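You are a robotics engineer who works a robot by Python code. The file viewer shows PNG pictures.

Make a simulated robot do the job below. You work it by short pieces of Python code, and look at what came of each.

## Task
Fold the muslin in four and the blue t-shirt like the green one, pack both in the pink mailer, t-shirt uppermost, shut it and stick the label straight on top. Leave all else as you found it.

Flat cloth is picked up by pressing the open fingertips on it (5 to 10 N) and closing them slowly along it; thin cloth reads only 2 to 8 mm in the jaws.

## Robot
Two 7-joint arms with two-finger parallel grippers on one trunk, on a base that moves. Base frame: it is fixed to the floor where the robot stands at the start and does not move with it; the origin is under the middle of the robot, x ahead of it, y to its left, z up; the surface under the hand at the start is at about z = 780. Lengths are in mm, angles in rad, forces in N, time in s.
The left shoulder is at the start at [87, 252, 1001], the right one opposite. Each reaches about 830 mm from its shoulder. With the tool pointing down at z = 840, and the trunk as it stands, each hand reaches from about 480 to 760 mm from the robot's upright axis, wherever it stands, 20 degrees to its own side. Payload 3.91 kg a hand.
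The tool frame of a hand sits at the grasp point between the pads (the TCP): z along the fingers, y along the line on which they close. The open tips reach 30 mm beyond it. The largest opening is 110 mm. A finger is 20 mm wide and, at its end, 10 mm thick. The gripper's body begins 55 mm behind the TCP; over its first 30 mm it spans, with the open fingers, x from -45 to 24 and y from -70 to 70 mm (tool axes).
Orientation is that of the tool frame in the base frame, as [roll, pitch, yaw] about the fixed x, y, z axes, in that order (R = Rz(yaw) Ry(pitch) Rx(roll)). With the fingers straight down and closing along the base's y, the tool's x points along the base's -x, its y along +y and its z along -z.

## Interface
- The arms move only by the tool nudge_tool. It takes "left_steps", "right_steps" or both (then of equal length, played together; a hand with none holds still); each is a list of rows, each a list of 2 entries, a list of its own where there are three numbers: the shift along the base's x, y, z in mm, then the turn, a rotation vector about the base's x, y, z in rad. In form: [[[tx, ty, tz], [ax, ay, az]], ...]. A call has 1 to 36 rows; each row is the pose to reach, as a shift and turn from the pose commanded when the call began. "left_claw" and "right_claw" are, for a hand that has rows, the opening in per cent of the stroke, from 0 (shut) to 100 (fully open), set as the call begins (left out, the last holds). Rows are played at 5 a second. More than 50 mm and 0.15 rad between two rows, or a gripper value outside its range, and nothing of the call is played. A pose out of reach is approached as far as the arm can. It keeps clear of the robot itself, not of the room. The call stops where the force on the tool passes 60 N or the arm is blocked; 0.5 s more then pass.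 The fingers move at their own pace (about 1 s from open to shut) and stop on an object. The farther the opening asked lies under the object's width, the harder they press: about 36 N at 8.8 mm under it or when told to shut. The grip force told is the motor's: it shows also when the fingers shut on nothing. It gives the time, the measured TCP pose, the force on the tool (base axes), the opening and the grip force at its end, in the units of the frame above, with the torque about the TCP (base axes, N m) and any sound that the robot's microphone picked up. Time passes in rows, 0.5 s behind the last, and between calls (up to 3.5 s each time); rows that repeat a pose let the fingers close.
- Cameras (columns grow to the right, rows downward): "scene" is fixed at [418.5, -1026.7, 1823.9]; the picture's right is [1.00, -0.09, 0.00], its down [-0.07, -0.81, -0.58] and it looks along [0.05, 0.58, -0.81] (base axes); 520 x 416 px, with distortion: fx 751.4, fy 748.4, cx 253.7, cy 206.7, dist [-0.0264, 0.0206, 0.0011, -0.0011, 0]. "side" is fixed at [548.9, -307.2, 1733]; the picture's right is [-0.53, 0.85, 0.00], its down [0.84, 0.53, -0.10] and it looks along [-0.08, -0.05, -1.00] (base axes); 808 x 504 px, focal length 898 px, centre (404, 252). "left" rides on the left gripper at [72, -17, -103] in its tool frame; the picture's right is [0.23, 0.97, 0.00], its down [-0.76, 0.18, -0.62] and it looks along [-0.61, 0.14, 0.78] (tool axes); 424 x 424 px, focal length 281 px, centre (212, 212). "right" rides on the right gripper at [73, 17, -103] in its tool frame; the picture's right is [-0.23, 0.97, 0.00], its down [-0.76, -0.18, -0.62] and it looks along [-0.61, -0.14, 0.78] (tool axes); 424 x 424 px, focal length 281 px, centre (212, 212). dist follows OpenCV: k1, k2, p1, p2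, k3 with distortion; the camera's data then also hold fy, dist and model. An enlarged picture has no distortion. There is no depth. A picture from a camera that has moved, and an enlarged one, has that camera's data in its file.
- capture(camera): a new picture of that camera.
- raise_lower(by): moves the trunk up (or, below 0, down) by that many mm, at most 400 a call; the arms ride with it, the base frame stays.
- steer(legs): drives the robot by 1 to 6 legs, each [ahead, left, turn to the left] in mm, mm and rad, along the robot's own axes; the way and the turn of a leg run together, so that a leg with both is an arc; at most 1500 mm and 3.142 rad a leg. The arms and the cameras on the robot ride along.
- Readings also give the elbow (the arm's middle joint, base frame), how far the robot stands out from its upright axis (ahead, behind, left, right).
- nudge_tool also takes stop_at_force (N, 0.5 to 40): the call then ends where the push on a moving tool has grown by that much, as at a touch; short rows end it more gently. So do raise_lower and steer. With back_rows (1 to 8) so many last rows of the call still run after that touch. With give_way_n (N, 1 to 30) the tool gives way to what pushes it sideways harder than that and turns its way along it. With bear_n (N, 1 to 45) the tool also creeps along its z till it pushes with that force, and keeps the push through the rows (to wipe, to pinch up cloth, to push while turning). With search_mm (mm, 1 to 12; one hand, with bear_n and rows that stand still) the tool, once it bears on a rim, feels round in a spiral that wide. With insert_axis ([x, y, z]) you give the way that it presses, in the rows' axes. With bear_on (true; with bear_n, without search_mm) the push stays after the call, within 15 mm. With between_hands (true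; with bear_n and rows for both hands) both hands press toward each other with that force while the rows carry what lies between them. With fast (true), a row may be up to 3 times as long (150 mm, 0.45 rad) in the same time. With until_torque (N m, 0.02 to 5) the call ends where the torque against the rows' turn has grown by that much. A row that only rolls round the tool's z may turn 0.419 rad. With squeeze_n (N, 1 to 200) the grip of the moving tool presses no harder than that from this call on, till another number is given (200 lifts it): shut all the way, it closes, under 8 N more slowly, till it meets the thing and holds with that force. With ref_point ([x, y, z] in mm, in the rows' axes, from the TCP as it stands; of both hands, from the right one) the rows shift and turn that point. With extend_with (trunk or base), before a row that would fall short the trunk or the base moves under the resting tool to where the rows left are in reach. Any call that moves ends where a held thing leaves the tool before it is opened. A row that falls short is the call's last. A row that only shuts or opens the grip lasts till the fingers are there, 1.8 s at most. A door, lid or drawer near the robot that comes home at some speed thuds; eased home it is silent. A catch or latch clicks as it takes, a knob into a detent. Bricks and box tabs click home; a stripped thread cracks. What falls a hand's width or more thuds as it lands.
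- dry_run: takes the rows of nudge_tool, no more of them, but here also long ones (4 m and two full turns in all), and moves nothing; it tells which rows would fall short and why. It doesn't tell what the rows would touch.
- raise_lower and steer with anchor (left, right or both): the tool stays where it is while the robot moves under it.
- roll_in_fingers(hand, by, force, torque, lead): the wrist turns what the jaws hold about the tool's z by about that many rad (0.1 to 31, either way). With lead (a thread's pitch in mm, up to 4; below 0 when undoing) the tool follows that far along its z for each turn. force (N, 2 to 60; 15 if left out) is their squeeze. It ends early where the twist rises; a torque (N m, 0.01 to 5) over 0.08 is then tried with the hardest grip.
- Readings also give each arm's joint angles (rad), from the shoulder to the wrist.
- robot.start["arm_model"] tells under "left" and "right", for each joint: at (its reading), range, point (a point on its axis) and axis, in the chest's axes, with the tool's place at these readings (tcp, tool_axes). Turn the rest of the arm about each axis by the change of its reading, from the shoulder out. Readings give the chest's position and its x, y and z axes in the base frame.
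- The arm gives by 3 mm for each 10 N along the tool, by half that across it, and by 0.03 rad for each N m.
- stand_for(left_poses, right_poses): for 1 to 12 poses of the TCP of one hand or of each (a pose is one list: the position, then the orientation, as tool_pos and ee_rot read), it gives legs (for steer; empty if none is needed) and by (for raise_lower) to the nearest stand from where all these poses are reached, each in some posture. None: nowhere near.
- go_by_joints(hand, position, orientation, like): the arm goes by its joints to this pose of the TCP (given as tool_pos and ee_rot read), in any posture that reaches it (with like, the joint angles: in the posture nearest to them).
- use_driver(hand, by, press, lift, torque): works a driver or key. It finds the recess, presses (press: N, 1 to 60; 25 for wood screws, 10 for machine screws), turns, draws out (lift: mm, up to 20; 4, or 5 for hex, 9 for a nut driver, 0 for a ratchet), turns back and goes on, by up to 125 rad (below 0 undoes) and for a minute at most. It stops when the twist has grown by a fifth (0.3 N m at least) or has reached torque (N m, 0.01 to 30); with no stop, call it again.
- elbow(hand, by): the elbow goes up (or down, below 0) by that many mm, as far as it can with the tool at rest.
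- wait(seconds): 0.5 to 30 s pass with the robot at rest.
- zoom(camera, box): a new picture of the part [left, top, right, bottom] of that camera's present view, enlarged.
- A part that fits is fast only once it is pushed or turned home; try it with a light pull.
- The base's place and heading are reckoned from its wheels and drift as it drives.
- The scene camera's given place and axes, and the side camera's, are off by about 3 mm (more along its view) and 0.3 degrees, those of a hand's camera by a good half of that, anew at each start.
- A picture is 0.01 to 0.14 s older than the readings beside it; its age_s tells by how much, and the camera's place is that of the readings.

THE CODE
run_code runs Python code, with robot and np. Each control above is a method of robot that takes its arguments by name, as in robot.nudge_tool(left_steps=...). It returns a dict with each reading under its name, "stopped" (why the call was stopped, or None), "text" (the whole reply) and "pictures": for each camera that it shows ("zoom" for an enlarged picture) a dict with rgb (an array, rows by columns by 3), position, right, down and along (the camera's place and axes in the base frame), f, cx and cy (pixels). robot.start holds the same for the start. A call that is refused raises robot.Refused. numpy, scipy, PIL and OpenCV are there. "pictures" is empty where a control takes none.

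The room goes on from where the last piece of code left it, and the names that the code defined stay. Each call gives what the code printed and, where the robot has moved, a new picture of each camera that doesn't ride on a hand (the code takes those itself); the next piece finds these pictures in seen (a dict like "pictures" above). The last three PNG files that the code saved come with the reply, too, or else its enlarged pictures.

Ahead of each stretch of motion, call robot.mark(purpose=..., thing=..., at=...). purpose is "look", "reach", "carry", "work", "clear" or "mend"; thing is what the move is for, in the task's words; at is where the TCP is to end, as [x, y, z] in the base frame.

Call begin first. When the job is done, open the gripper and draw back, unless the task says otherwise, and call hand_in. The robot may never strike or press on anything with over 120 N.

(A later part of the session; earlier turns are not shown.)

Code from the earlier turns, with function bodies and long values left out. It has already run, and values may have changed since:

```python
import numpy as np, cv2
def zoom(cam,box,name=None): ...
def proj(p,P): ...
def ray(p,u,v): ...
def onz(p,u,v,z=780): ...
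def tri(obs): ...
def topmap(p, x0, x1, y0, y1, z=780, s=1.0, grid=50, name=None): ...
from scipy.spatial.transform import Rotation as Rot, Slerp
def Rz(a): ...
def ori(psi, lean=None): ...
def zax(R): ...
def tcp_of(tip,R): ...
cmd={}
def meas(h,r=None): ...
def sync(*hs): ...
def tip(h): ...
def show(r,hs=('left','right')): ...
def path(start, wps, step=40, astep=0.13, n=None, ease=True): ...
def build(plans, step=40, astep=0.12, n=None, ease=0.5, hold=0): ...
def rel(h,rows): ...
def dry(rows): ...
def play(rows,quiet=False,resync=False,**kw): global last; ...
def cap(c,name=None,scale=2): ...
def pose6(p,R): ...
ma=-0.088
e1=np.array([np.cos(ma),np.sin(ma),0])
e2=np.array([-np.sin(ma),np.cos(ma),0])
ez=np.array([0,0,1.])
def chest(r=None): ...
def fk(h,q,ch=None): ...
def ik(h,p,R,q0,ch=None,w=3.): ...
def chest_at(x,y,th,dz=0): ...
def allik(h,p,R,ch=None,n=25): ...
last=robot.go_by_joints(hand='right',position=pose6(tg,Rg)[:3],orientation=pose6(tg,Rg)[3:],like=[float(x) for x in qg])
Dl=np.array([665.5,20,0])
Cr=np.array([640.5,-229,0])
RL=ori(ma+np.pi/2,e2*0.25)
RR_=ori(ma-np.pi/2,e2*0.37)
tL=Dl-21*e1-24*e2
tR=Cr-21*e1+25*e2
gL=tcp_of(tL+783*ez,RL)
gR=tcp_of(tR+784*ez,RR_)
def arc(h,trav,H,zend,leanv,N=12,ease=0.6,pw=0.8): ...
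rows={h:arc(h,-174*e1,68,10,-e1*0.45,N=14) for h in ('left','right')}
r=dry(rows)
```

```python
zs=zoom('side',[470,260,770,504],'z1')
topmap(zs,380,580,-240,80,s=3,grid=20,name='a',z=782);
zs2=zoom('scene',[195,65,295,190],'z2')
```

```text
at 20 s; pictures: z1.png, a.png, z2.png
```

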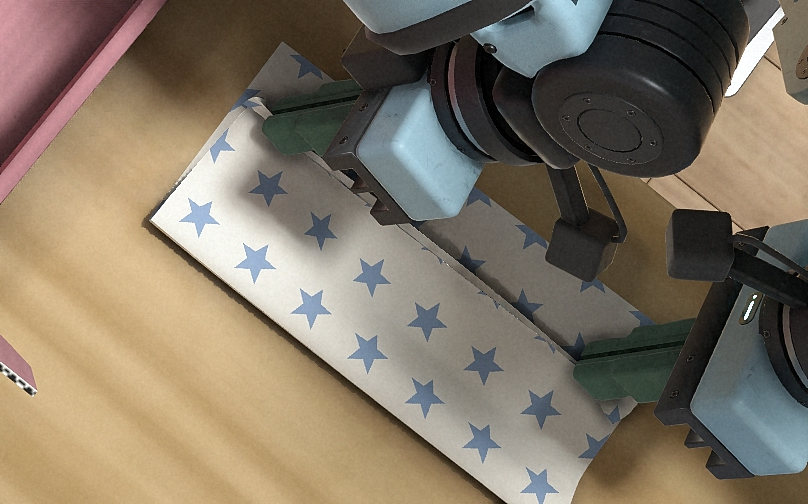

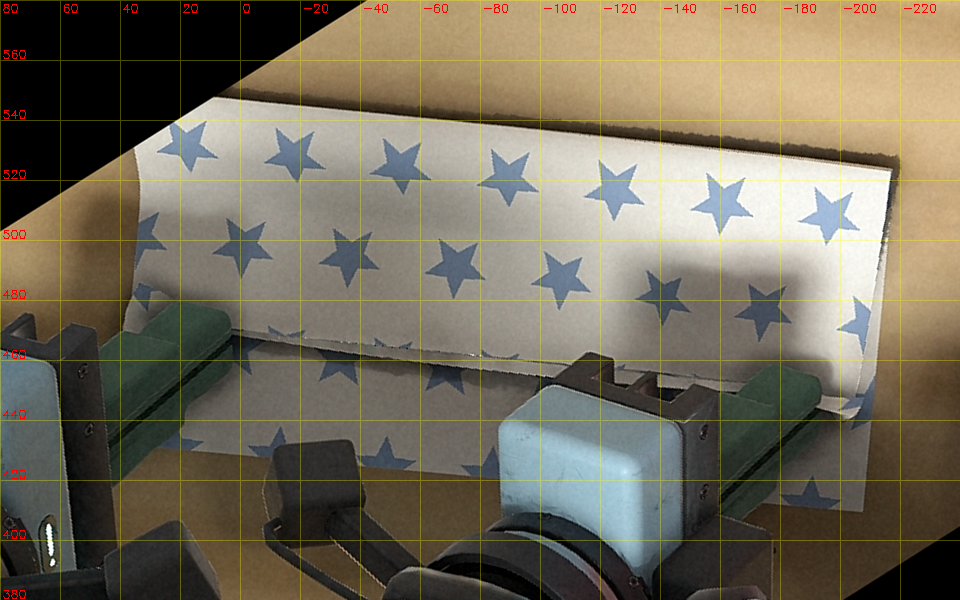

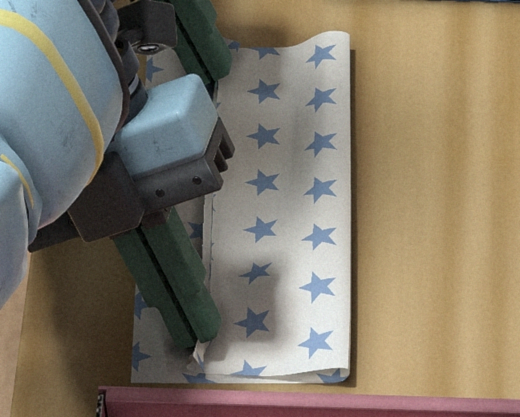

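```python
robot.mark(purpose='clear',thing='muslin',at=[float(x) for x in cmd['left'][0]+np.array([-35,0,65])])
play({'left':[(cmd['left'][0]+7*ez,cmd['left'][1])],'right':[(cmd['right'][0]+4*ez,cmd['right'][1])]},quiet=True)
rows={}
for h in ('left','right'):
    p,R=cmd[h]
    rows[h]=[(p-a*e1+b*ez,Rot.from_rotvec(np.cross(ez,e1)*c)*R) for a,b,c in ((1,3,0),(8,7,0),(20,14,0.0),(30,30,0.06),(30,52,0.16),(24,70,0.26))]
play(rows,left_claw=25,right_claw=25)
zs=zoom('side',[470,260,770,504],'z1')
zs2=zoom('scene',[195,65,295,190],'z2')
Lp=cap('left','c');
```

```text
t 22.5 stopped: None
  left tcp [433.4  21.6 886.3] tip [438.1  13.7 857.7] F [-0.2  0.   0.4] gap 27.5 grip 0.0 elbow [450.1, 375.9, 1091.0] q [2.48, 0.34, -1.65, 2.04, -1.55, 1.25, 0.18]
  right tcp [ 413.6 -173.4  891.1] tip [ 417.7 -184.5  863.5] F [-0.3  0.4  0. ] gap 27.7 grip 0.0 elbow [281.0, -391.8, 1086.0] q [2.53, 0.72, -1.72, 2.21, -1.56, 1.81, -0.15]
   left joints allow a turn about the tool's z of: [3.142, -2.793] | right joints allow a turn about the tool's z of: [3.142, -2.793]
at 23 s; pictures: scene, side, z1.png, z2.png, c.png
```

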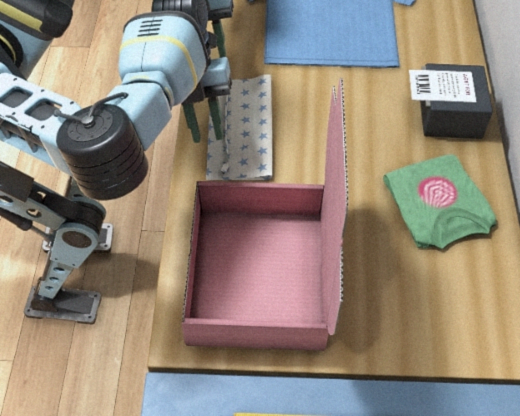

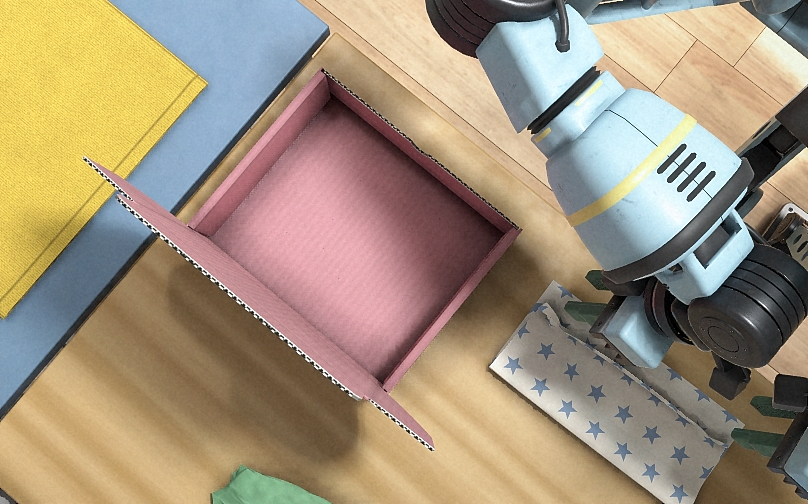

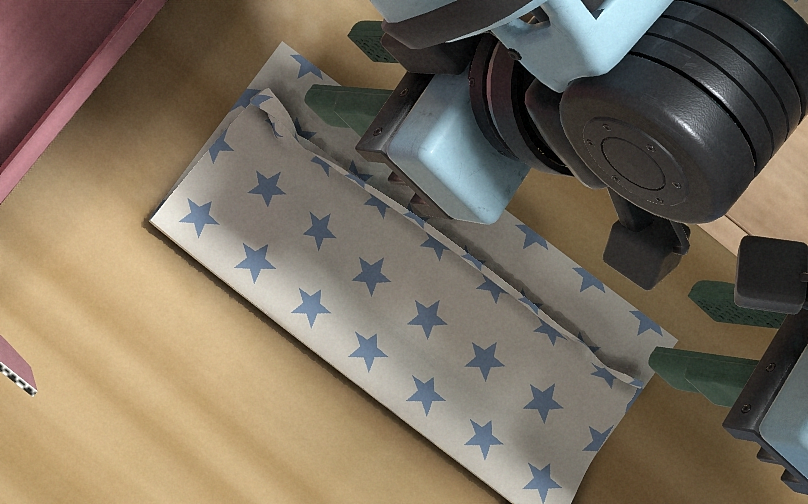

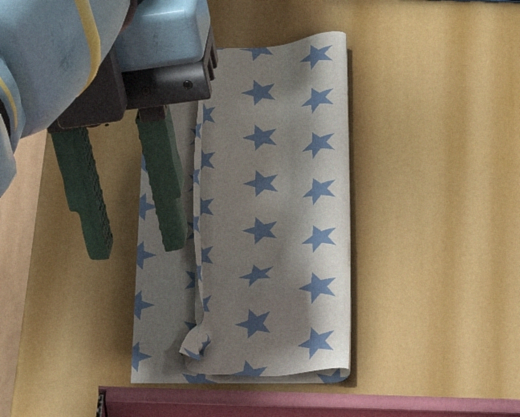

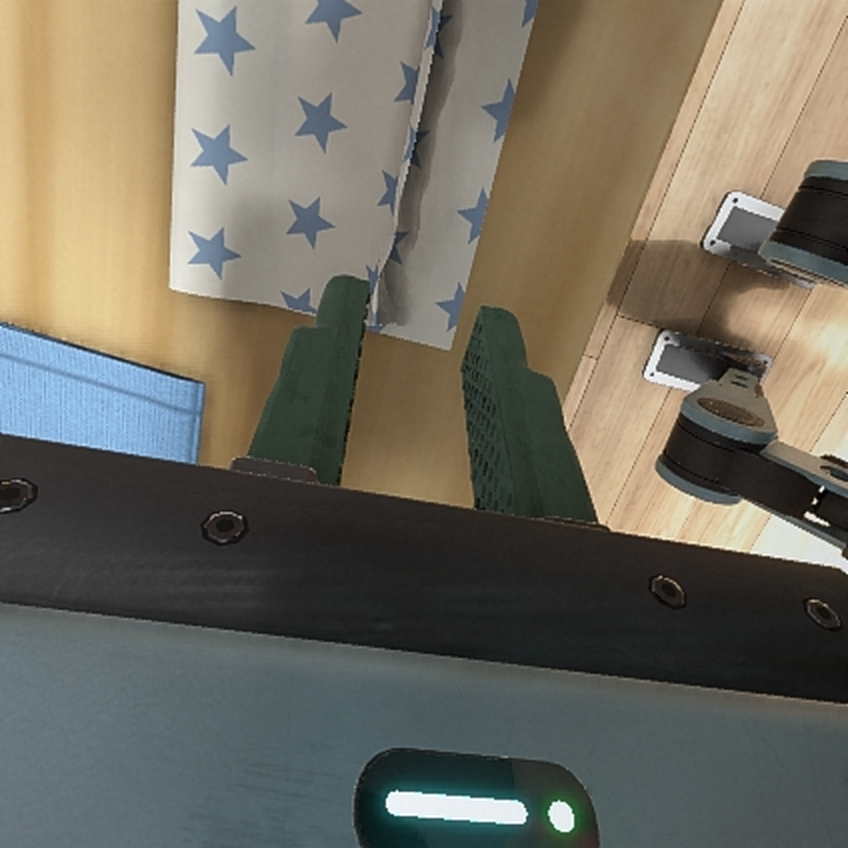

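```python
a=zoom('side',[520,285,620,365],'z1')
b=zoom('scene',[205,135,260,185],'z2')
c=zoom('left',[140,0,280,190],'z3')
```

```text
at 23 s; pictures: z1.png, z2.png, z3.png
```

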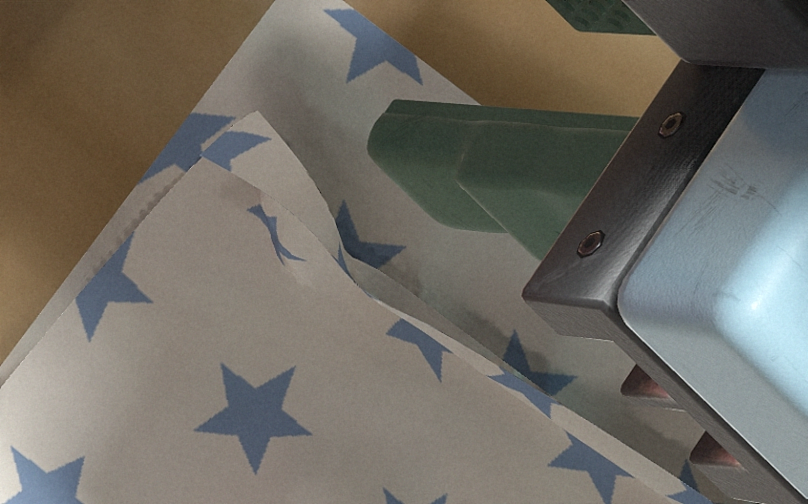

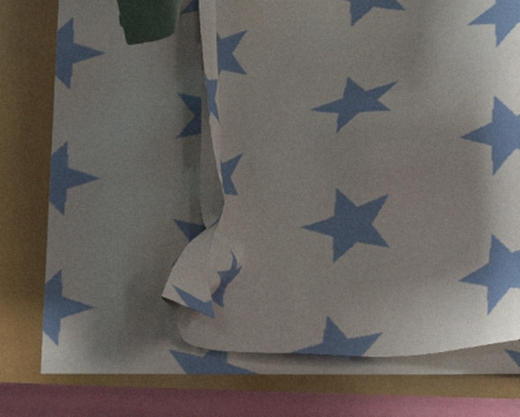

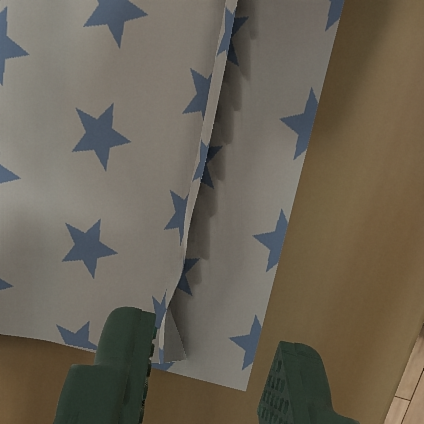

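```python
a=zoom('side',[640,385,760,470],'z1')
Rp=cap('right','b')
c=zoom('right',[120,0,300,200],'z3')
```

```text
at 23 s; pictures: z1.png, b.png, z3.png
```

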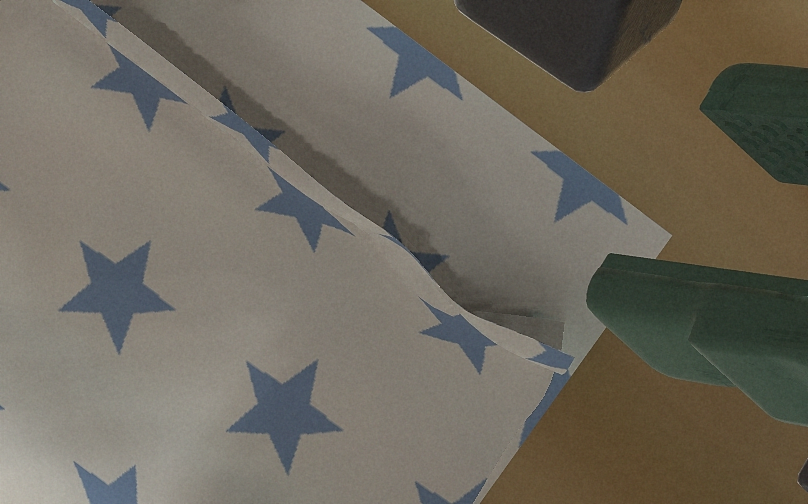

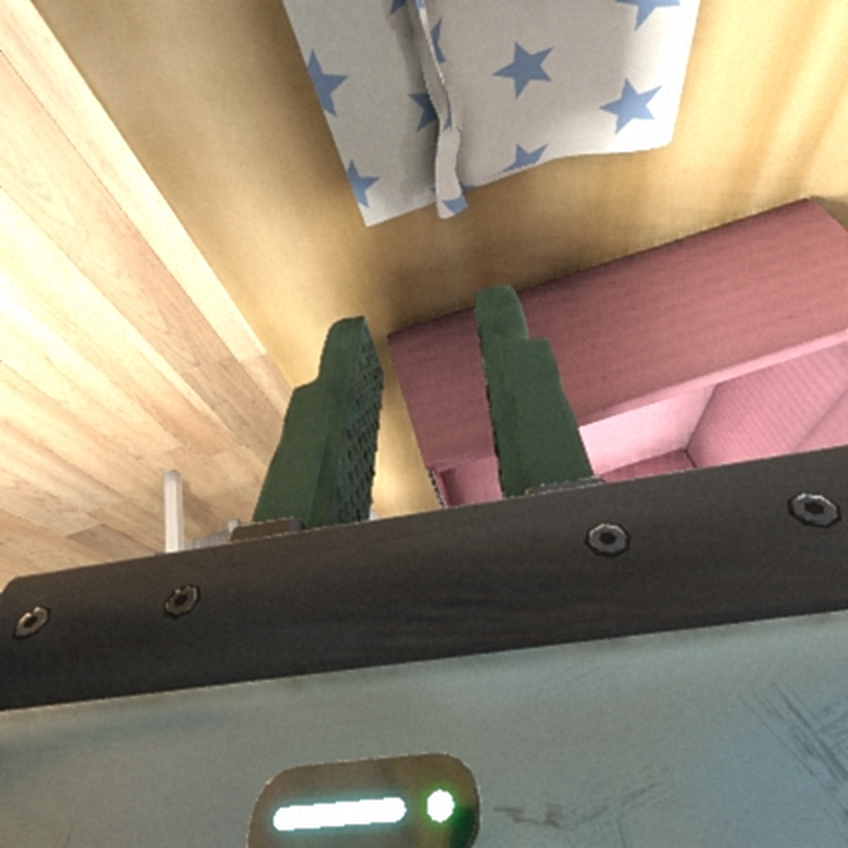

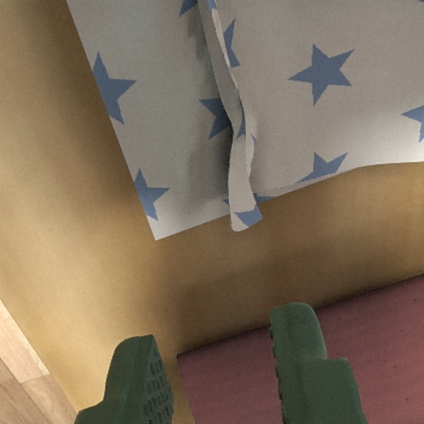

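```python
Lp=cap('left');Rp=cap('right')
topmap(Lp,400,570,-110,70,z=778,s=4,grid=20,name='c');topmap(Rp,380,550,-250,-70,z=783,s=4,grid=20,name='a');
print(Lp['position'],Rp['position'])
```

```text
[ 423.5  -22.2 1005. ] [427.3 -68.2 964.2]
at 23 s; pictures: c.png, a.png
```

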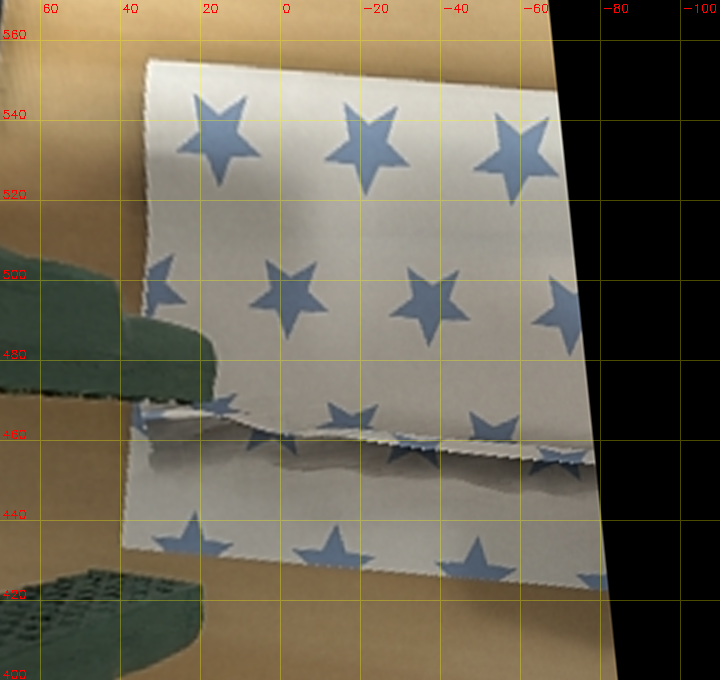

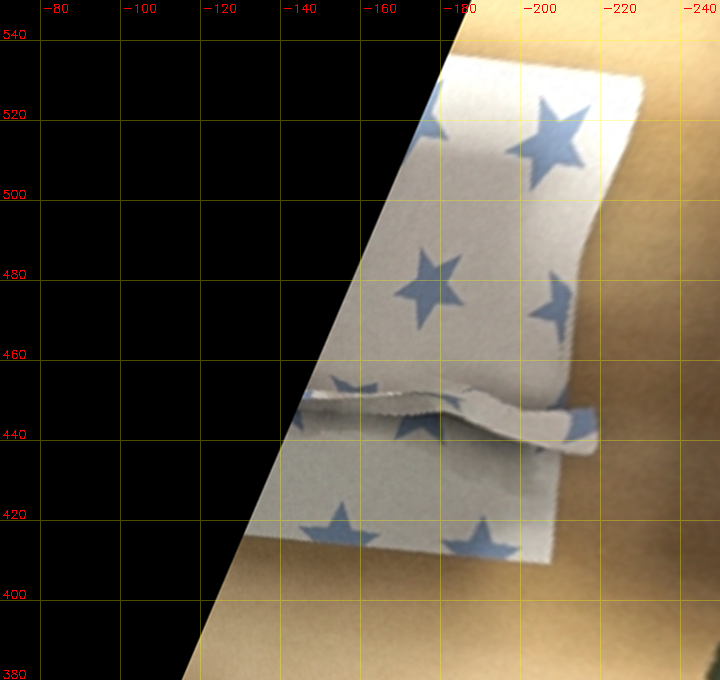

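```python
RL=ori(ma+np.pi/2,e2*0.05+e1*0.025);RR_=ori(ma-np.pi/2,-e2*0.05+e1*0.025)
gL=tcp_of([489,6,782],RL);gR=tcp_of([476,-184,788],RR_)
robot.mark(purpose='mend',thing='muslin',at=[float(x) for x in gL])
rows=build({'left':[(gL+35*ez-4*e1,RL),(gL,RL)],'right':[(gR+35*ez-4*e1,RR_),(gR,RR_)]},step=25)
r=dry(rows)
if 'every row' in r['text']:
    play(rows,left_claw=12,right_claw=12)
    play({h:[cmd[h]]*5 for h in ('left','right')},bear_n=5,resync=True)
    print(last['left_ft_torque'],last['right_ft_torque'])
    cap('left','c');cap('right','b')
```

```text
every row is in reach
t 24.3 stopped: None
  left tcp [490.    7.8 807.7] tip [488.9   6.6 777.7] F [-0.2  0.1  0.1] gap 13.6 grip 0.1 elbow [461.0, 319.1, 1042.0] q [2.33, 0.18, -1.75, 1.6, -1.4, 1.37, -0.11]
  right tcp [ 477.  -185.7  815.2] tip [ 476.2 -184.2  785.2] F [0.  0.3 2.6] gap 13.0 grip 0.1 elbow [268.1, -416.8, 1022.1] q [2.29, 0.82, -1.69, 1.88, -1.47, 1.49, -0.59]
   left joints allow a turn about the tool's z of: [2.793, -3.491] | right joints allow a turn about the tool's z of: [3.491, -2.269]
t 25.5 stopped: None
  left tcp [489.8   7.8 807.1] tip [488.9   6.5 777.1] F [0.1 0.  4.1] gap 13.6 grip 0.1 elbow [461.0, 319.1, 1042.0] q [2.33, 0.18, -1.75, 1.6, -1.4, 1.37, -0.11]
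  right tcp [ 477.1 -185.7  815.1] tip [ 476.4 -184.2  785.1] F [-0.7  0.1  4.8] gap 12.8 grip 0.2 elbow [269.0, -416.9, 1022.1] q [2.29, 0.82, -1.68, 1.88, -1.47, 1.48, -0.58]
   left joints allow a turn about the tool's z of: [2.793, -3.142] | right joints allow a turn about the tool's z of: [3.491, -2.269]
[0.01, -0.04, 0.0] [-0.06, -0.06, 0.0]
at 26 s; pictures: scene, side, c.png, b.png
```

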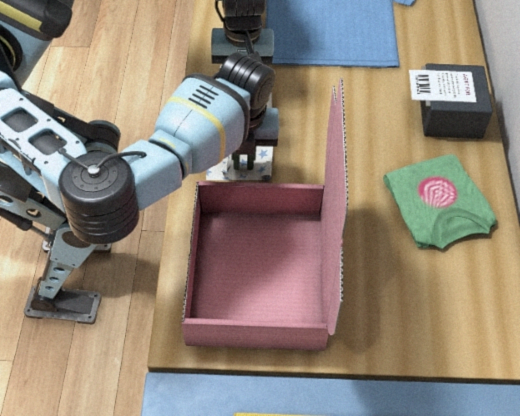

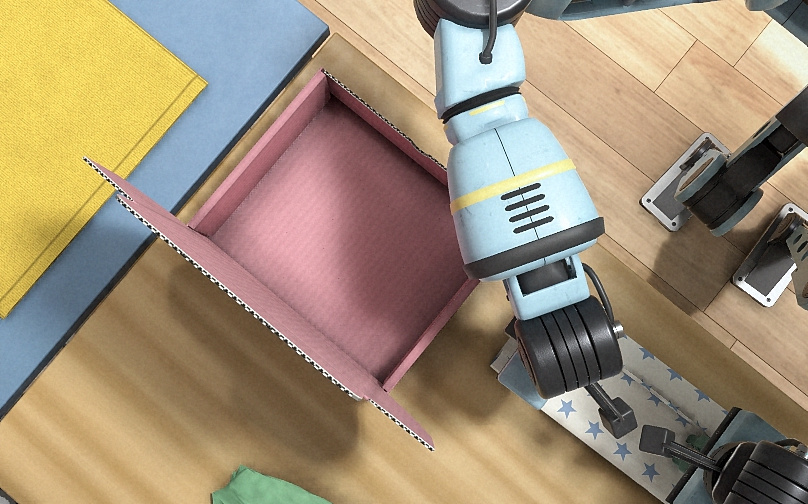

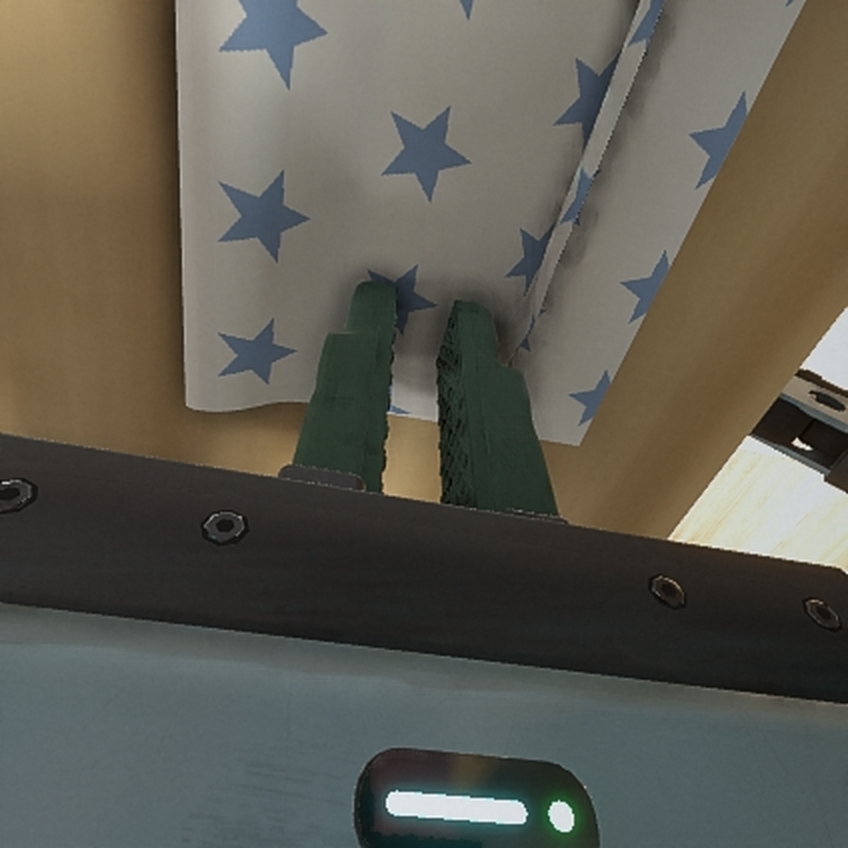

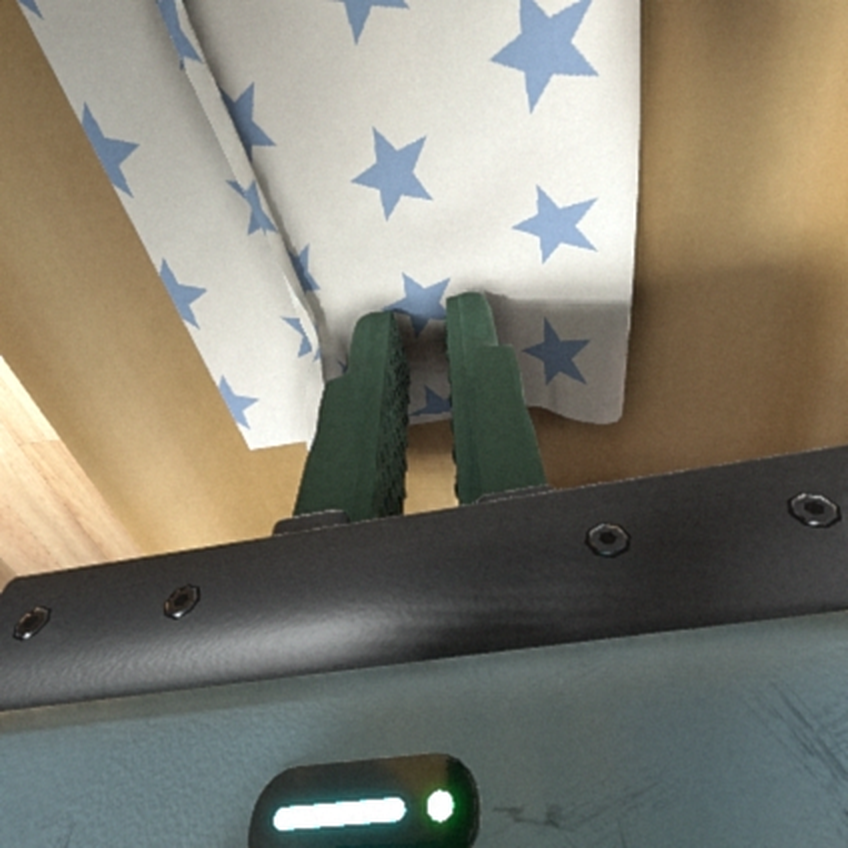

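```python
robot.mark(purpose='mend',thing='muslin',at=[float(x) for x in cmd['left'][0]-25*e1])
rows={h:[(cmd[h][0]-a*e1,cmd[h][1]) for a in (18,25,25,25)] for h in ('left','right')}
play(rows,bear_n=5,left_claw=58,right_claw=58,resync=True)
print(last['left_ft_torque'],last['right_ft_torque'])
cap('left','c');cap('right','b');zs=zoom('side',[470,260,770,504],'z1')
```

```text
t 26.5 stopped: None
  left tcp [465.8   9.6 807.7] tip [465.1   8.3 777.7] F [0.9 0.  4.8] gap 64.3 grip 0.8 elbow [460.9, 322.0, 1044.8] q [2.34, 0.18, -1.75, 1.7, -1.42, 1.36, -0.02]
  right tcp [ 453.  -182.9  815.4] tip [ 452.4 -181.5  785.4] F [1.  0.  4.6] gap 64.2 grip 0.6 elbow [256.9, -426.0, 1020.9] q [2.29, 0.87, -1.68, 1.98, -1.48, 1.49, -0.52]
   left joints allow a turn about the tool's z of: [2.967, -3.491] | right joints allow a turn about the tool's z of: [3.491, -2.443]
[0.0, -0.2, -0.01] [-0.07, -0.23, 0.01]
at 27 s; pictures: scene, side, c.png, b.png, z1.png
```

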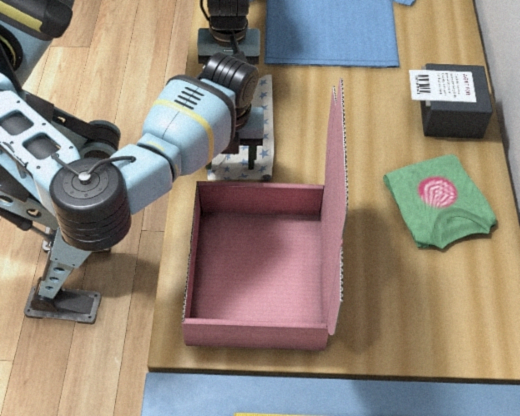

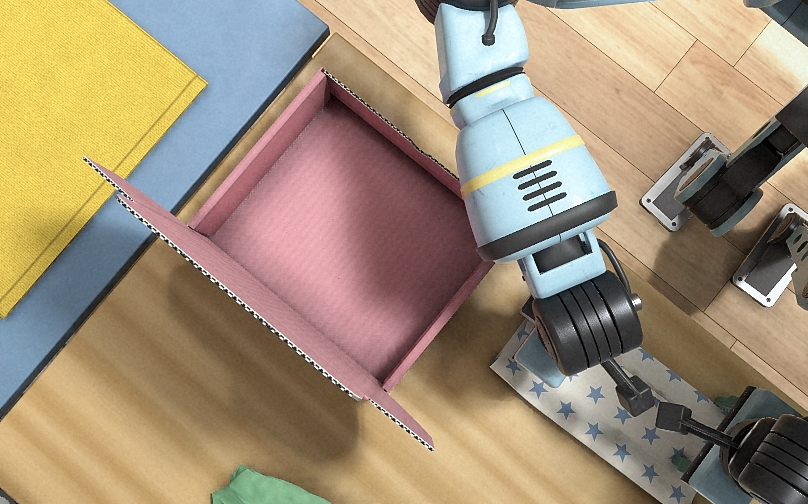

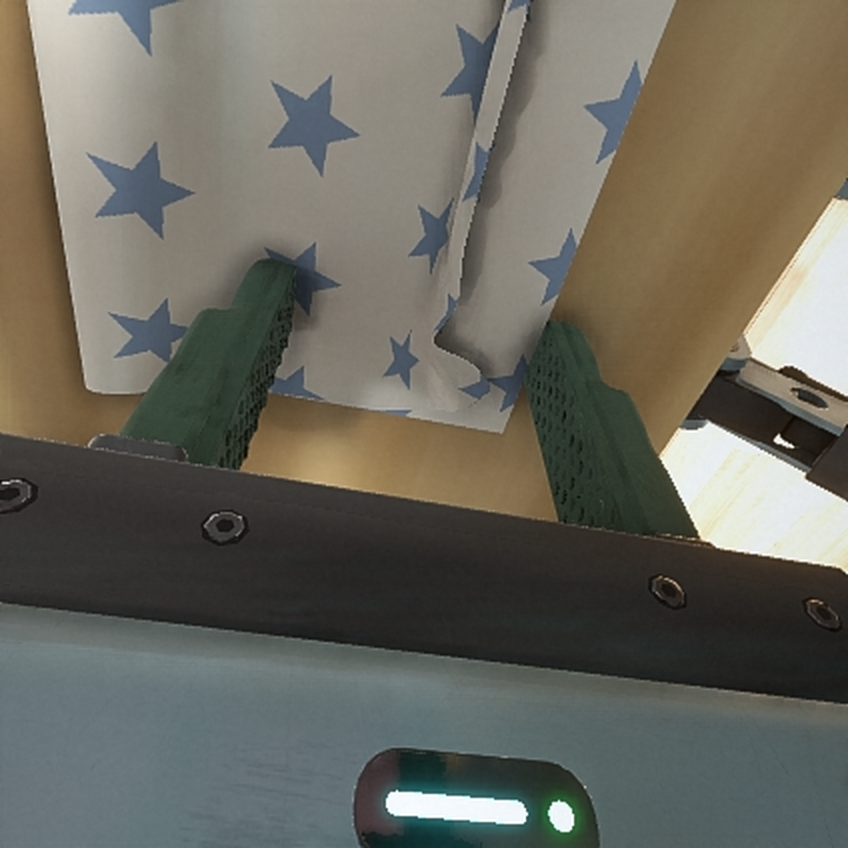

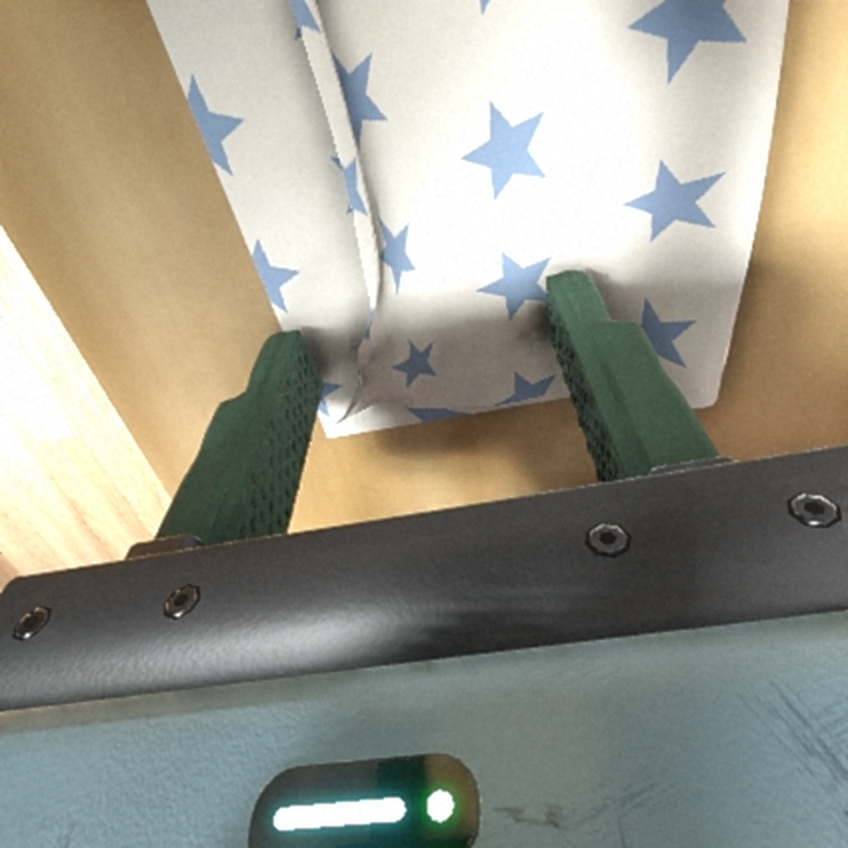

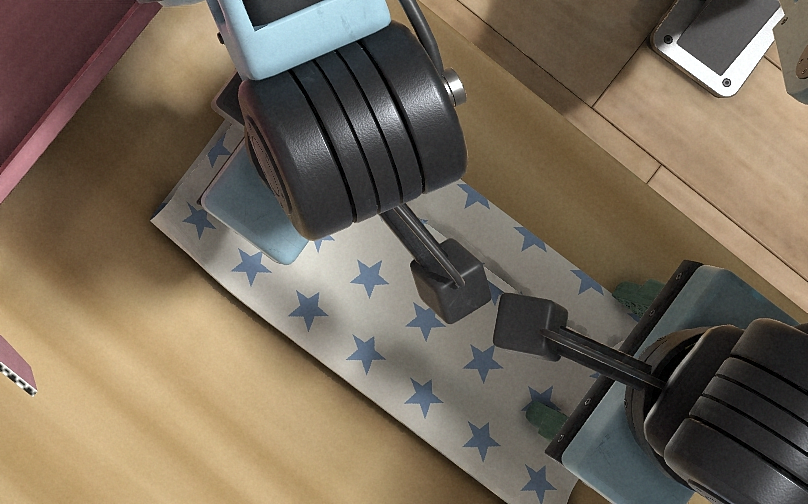

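```python
a=zoom('left',[170,60,310,230],'z1');b=zoom('right',[110,60,260,230],'z2');c=zoom('scene',[195,100,285,190],'z3')
```

```text
at 27 s; pictures: z1.png, z2.png, z3.png
```

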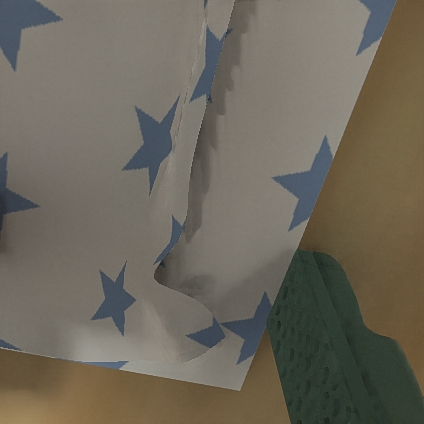

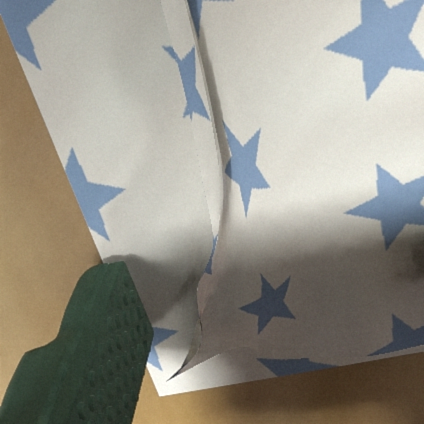

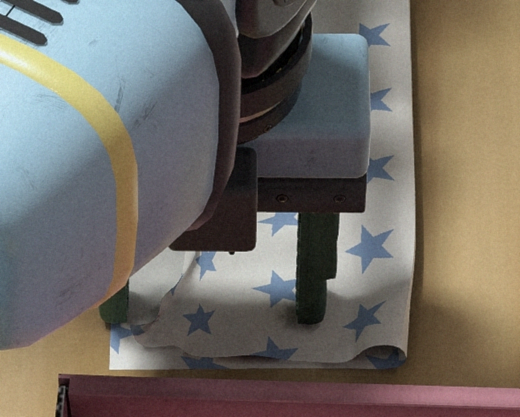

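```python
RLk=ori(ma+np.pi/2,-e1*0.25);pLk=np.array([610,150,1050.])
RR_=ori(ma-np.pi/2,e1*0.025)
gR=tcp_of([484,-86,787.5],RR_)
pl,Rl=cmd['left'];pr,Rr=cmd['right']
rowsL=build({'left':[(pl+35*ez+5*e2,Rl),(pl+130*ez+80*e2+50*e1,ori(ma+np.pi/2,-e1*0.1)),(pLk,RLk)]},n=14,ease=0.3)['left']
rowsR=build({'right':[(pr+30*ez,Rr),((pr+gR)/2+42*ez,RR_),(gR+28*ez,RR_),(gR,RR_)]},n=len(rowsL))['right']
rows={'left':rowsL,'right':rowsR}
r=dry(rows)
for a,b in zip(rowsL,rowsR): print(a[0],b[0])
```

```text
every row is in reach
[465.9  11.3 824.7] [ 453.  -182.9  823. ]
[466.2  14.3 841.6] [ 453.  -182.9  831.6]
[468.6  20.2 858.2] [ 453.  -182.9  840.6]
[475.8  31.1 875.7] [ 453.2 -182.4  847. ]
[488.1  46.9 894.2] [ 456.1 -173.4  852.3]
[503.9  65.3 913.5] [ 462.1 -155.2  856.6]
[520.2  82.5 934.2] [ 468.6 -135.4  858.4]
[535.   96.4 955.6] [ 474.8 -116.3  857. ]
[549.8 109.1 976.1] [481.  -97.5 853. ]
[564.1 120.2 994.8] [484.4 -87.2 847.9]
[ 577.3  129.7 1011.3] [484.7 -86.1 842.1]
[ 589.1  137.5 1025.7] [484.7 -86.1 833.5]
[ 599.8  144.1 1038.3] [484.7 -86.1 825.1]
[ 610.  150. 1050.] [484.7 -86.1 817.5]
at 27 s; pictures: scene, side
```

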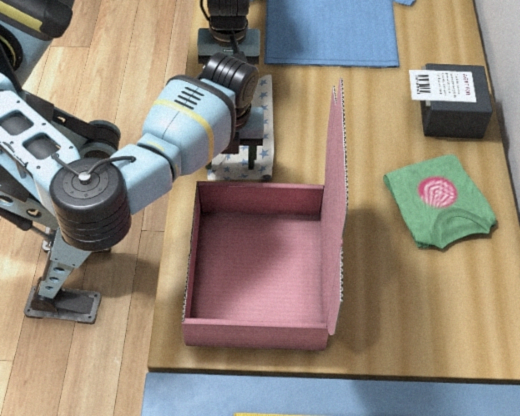

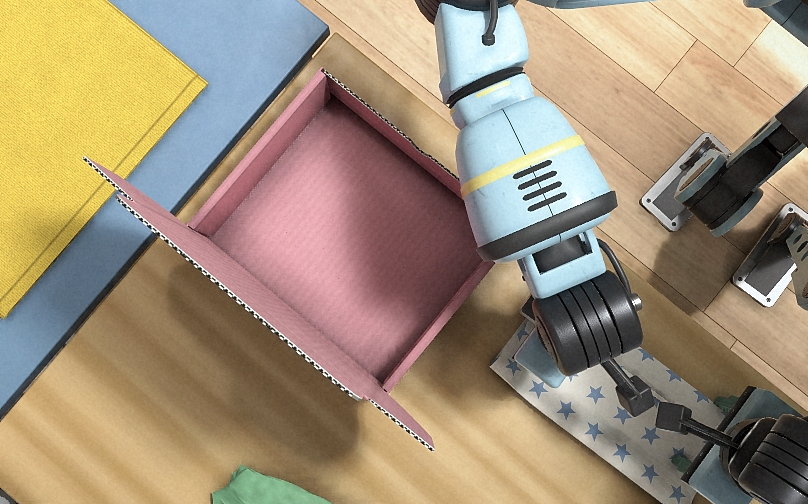

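```python
robot.mark(purpose='mend',thing='muslin',at=[float(x) for x in gR])
play({h:w[:3] for h,w in rows.items()},quiet=True)
play({h:w[3:] for h,w in rows.items()},left_claw=100,right_claw=12)
play({'right':[cmd['right']]*4},bear_n=5,resync=True)
print(last['right_ft_torque'])
cap('right','b');Lp=cap('left','c')
```

```text
t 30.2 stopped: None
  left tcp [ 609.3  150.5 1047.8] tip [ 616.4  149.8 1018.7] F [0.1 0.2 0.1] gap 110.1 grip 0.0 elbow [421.0, 415.0, 1147.0] q [2.68, 0.45, -1.6, 1.42, -1.36, 1.69, -0.54]
  right tcp [484.5 -86.5 815.6] tip [483.4 -86.5 785.6] F [-0.1  0.1  0.4] gap 13.0 grip 0.1 elbow [331.0, -348.9, 1026.0] q [2.29, 0.55, -1.68, 1.82, -1.47, 1.51, -0.36]
   left joints allow a turn about the tool's z of: [2.443, -3.491] | right joints allow a turn about the tool's z of: [3.316, -2.618]
t 31.2 stopped: None
  right tcp [484.2 -86.4 815. ] tip [483.2 -86.3 785. ] F [-0.6 -0.6  4.6] gap 13.0 grip 0.1 elbow [330.0, -350.0, 1026.1] q [2.29, 0.55, -1.68, 1.82, -1.48, 1.51, -0.36]
   right joints allow a turn about the tool's z of: [3.316, -2.618]
[-0.01, -0.08, -0.01]
at 31 s; pictures: scene, side, b.png, c.png
```

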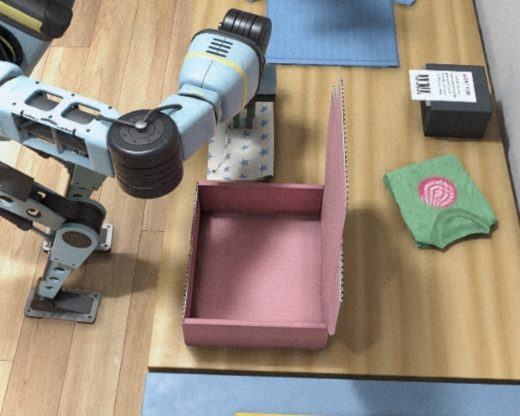

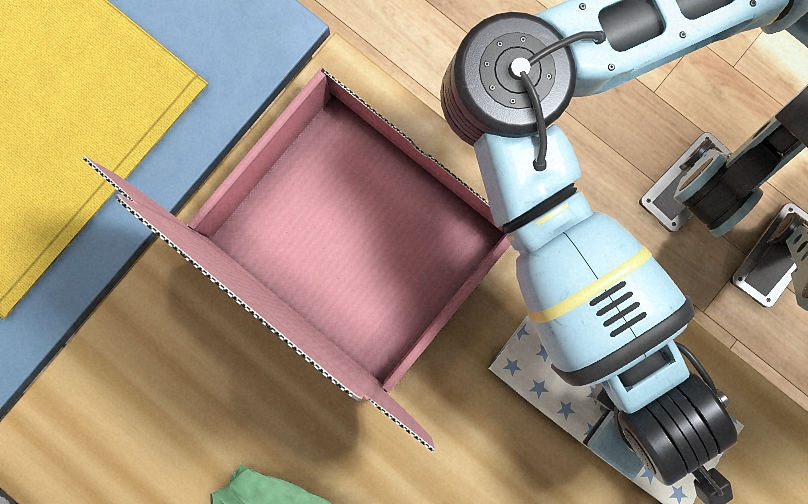

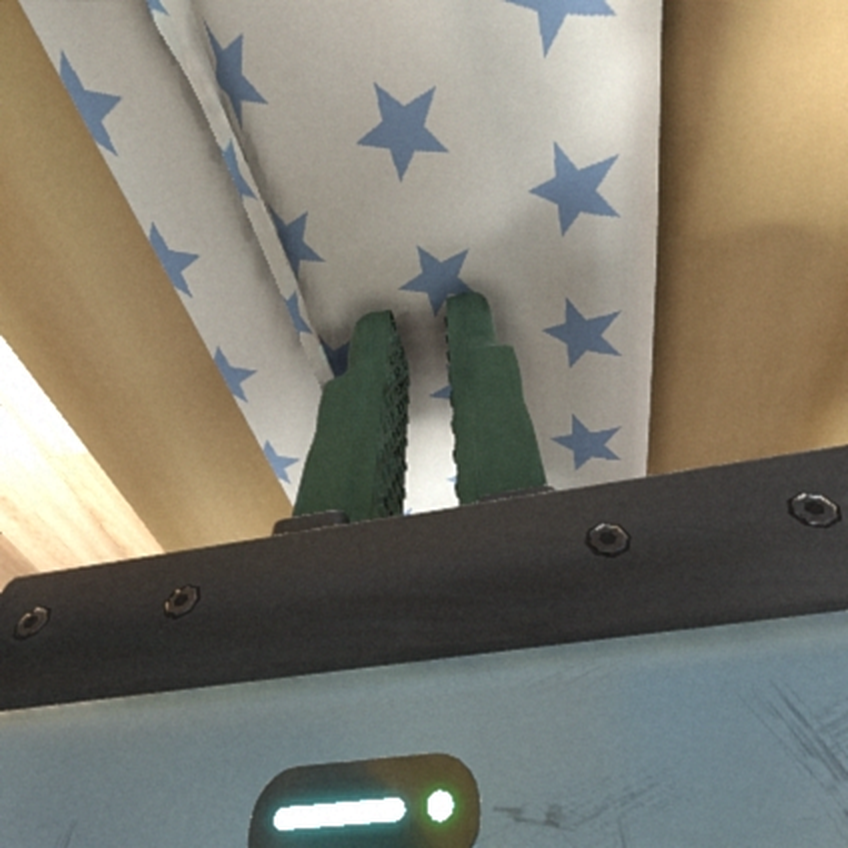

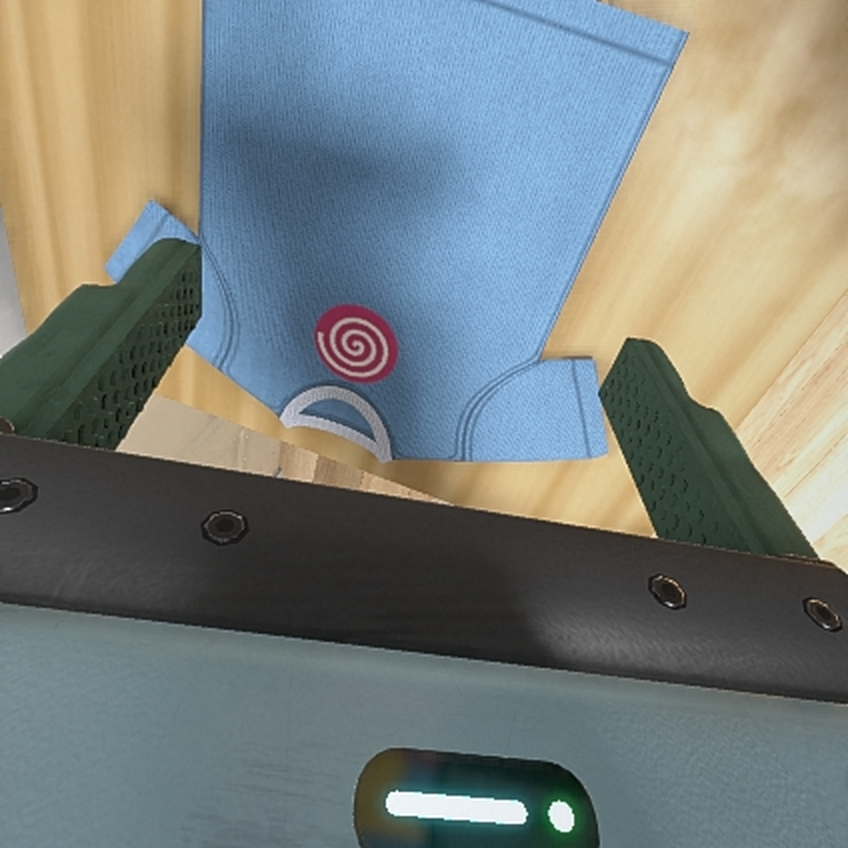

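```python
SH0=Lp
robot.mark(purpose='mend',thing='muslin',at=[float(x) for x in cmd['right'][0]-25*e1])
play({'right':[(cmd['right'][0]-a*e1,cmd['right'][1]) for a in (18,25,25,25)]},bear_n=5,right_claw=58,resync=True)
cap('right','b');c=zoom('scene',[195,65,295,190],'z3')
topmap(SH0,400,980,-20,520,z=778,s=1.6,grid=50,name='c');
```

```text
t 32.1 stopped: None
  right tcp [460.  -84.1 815.5] tip [459.1 -84.  785.5] F [ 1.1 -0.1  4.1] gap 64.3 grip 0.5 elbow [324.0, -359.0, 1026.1] q [2.29, 0.58, -1.67, 1.92, -1.48, 1.5, -0.29]
   right joints allow a turn about the tool's z of: [3.316, -2.618]
at 32 s; pictures: scene, side, b.png, z3.png, c.png
```

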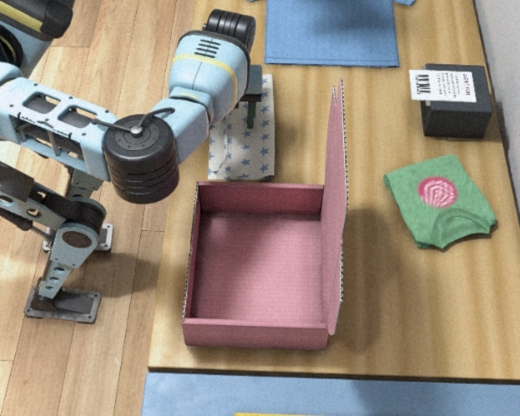

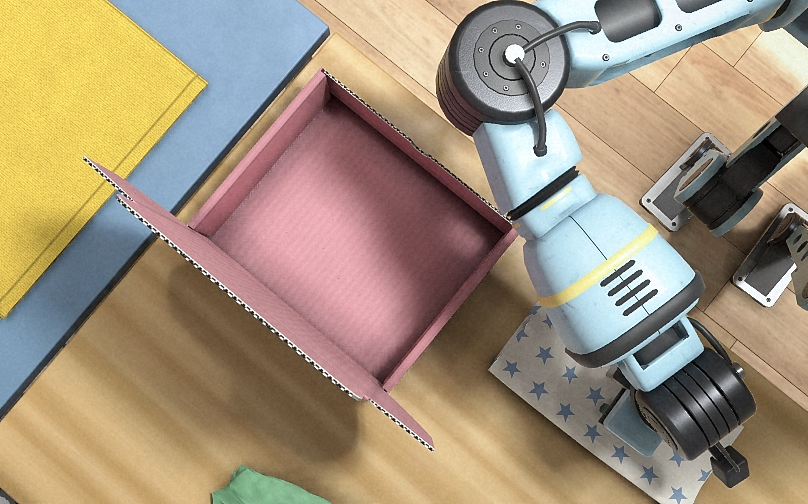

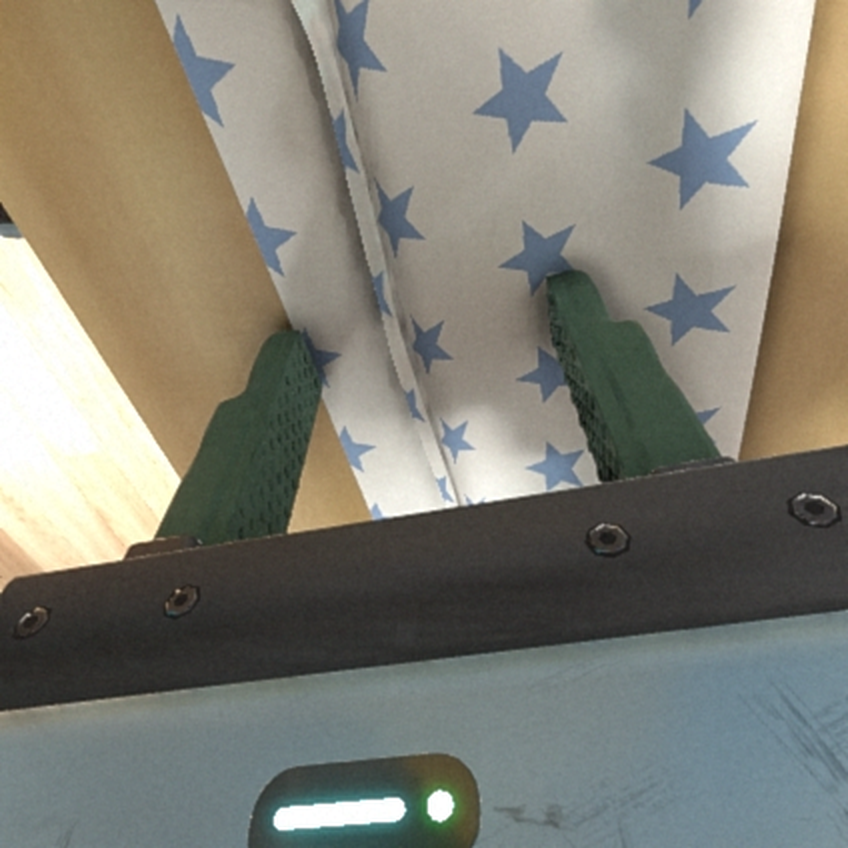

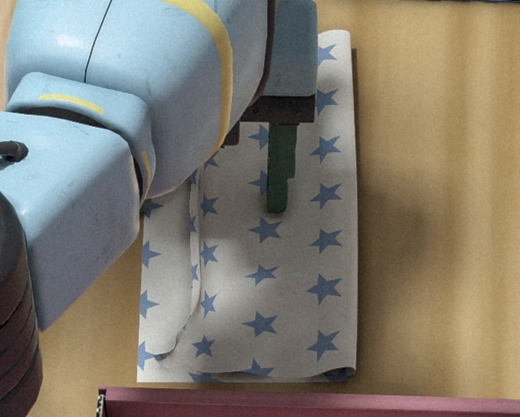

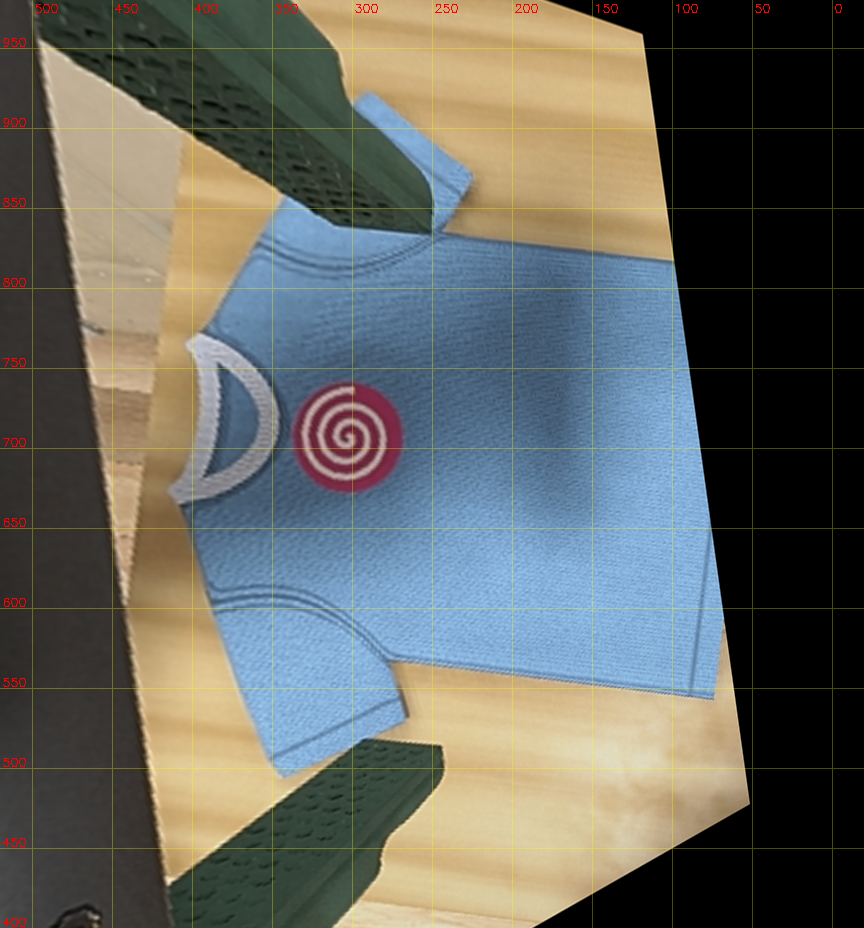

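```python
R0_=ori(ma)
pr,Rr=cmd['right']
hv=np.array([489,-89,850.])
robot.mark(purpose='reach',thing='muslin',at=[489,-89,815])
rows=build({'right':[(pr+26*ez,Rr),(hv,R0_)]},astep=0.14,ease=0.1)
r=dry(rows)
play({'right':rows['right'][:2]},quiet=True);play({'right':rows['right'][2:]},right_claw=33)
Rp=cap('right','b');topmap(Rp,400,570,-230,60,z=785,s=3,grid=20,name='c');
```

```text
every row is in reach
t 35.5 stopped: None
  right tcp [487.5 -89.9 847.7] tip [487.4 -90.1 817.7] F [-0.3  0.2  0.3] gap 36.3 grip 0.1 elbow [328.1, -353.0, 1030.1] q [2.29, 0.56, -1.58, 1.83, -1.48, 1.59, -1.94]
   right joints allow a turn about the tool's z of: [4.887, -1.047]
at 35 s; pictures: scene, side, b.png, c.png
```

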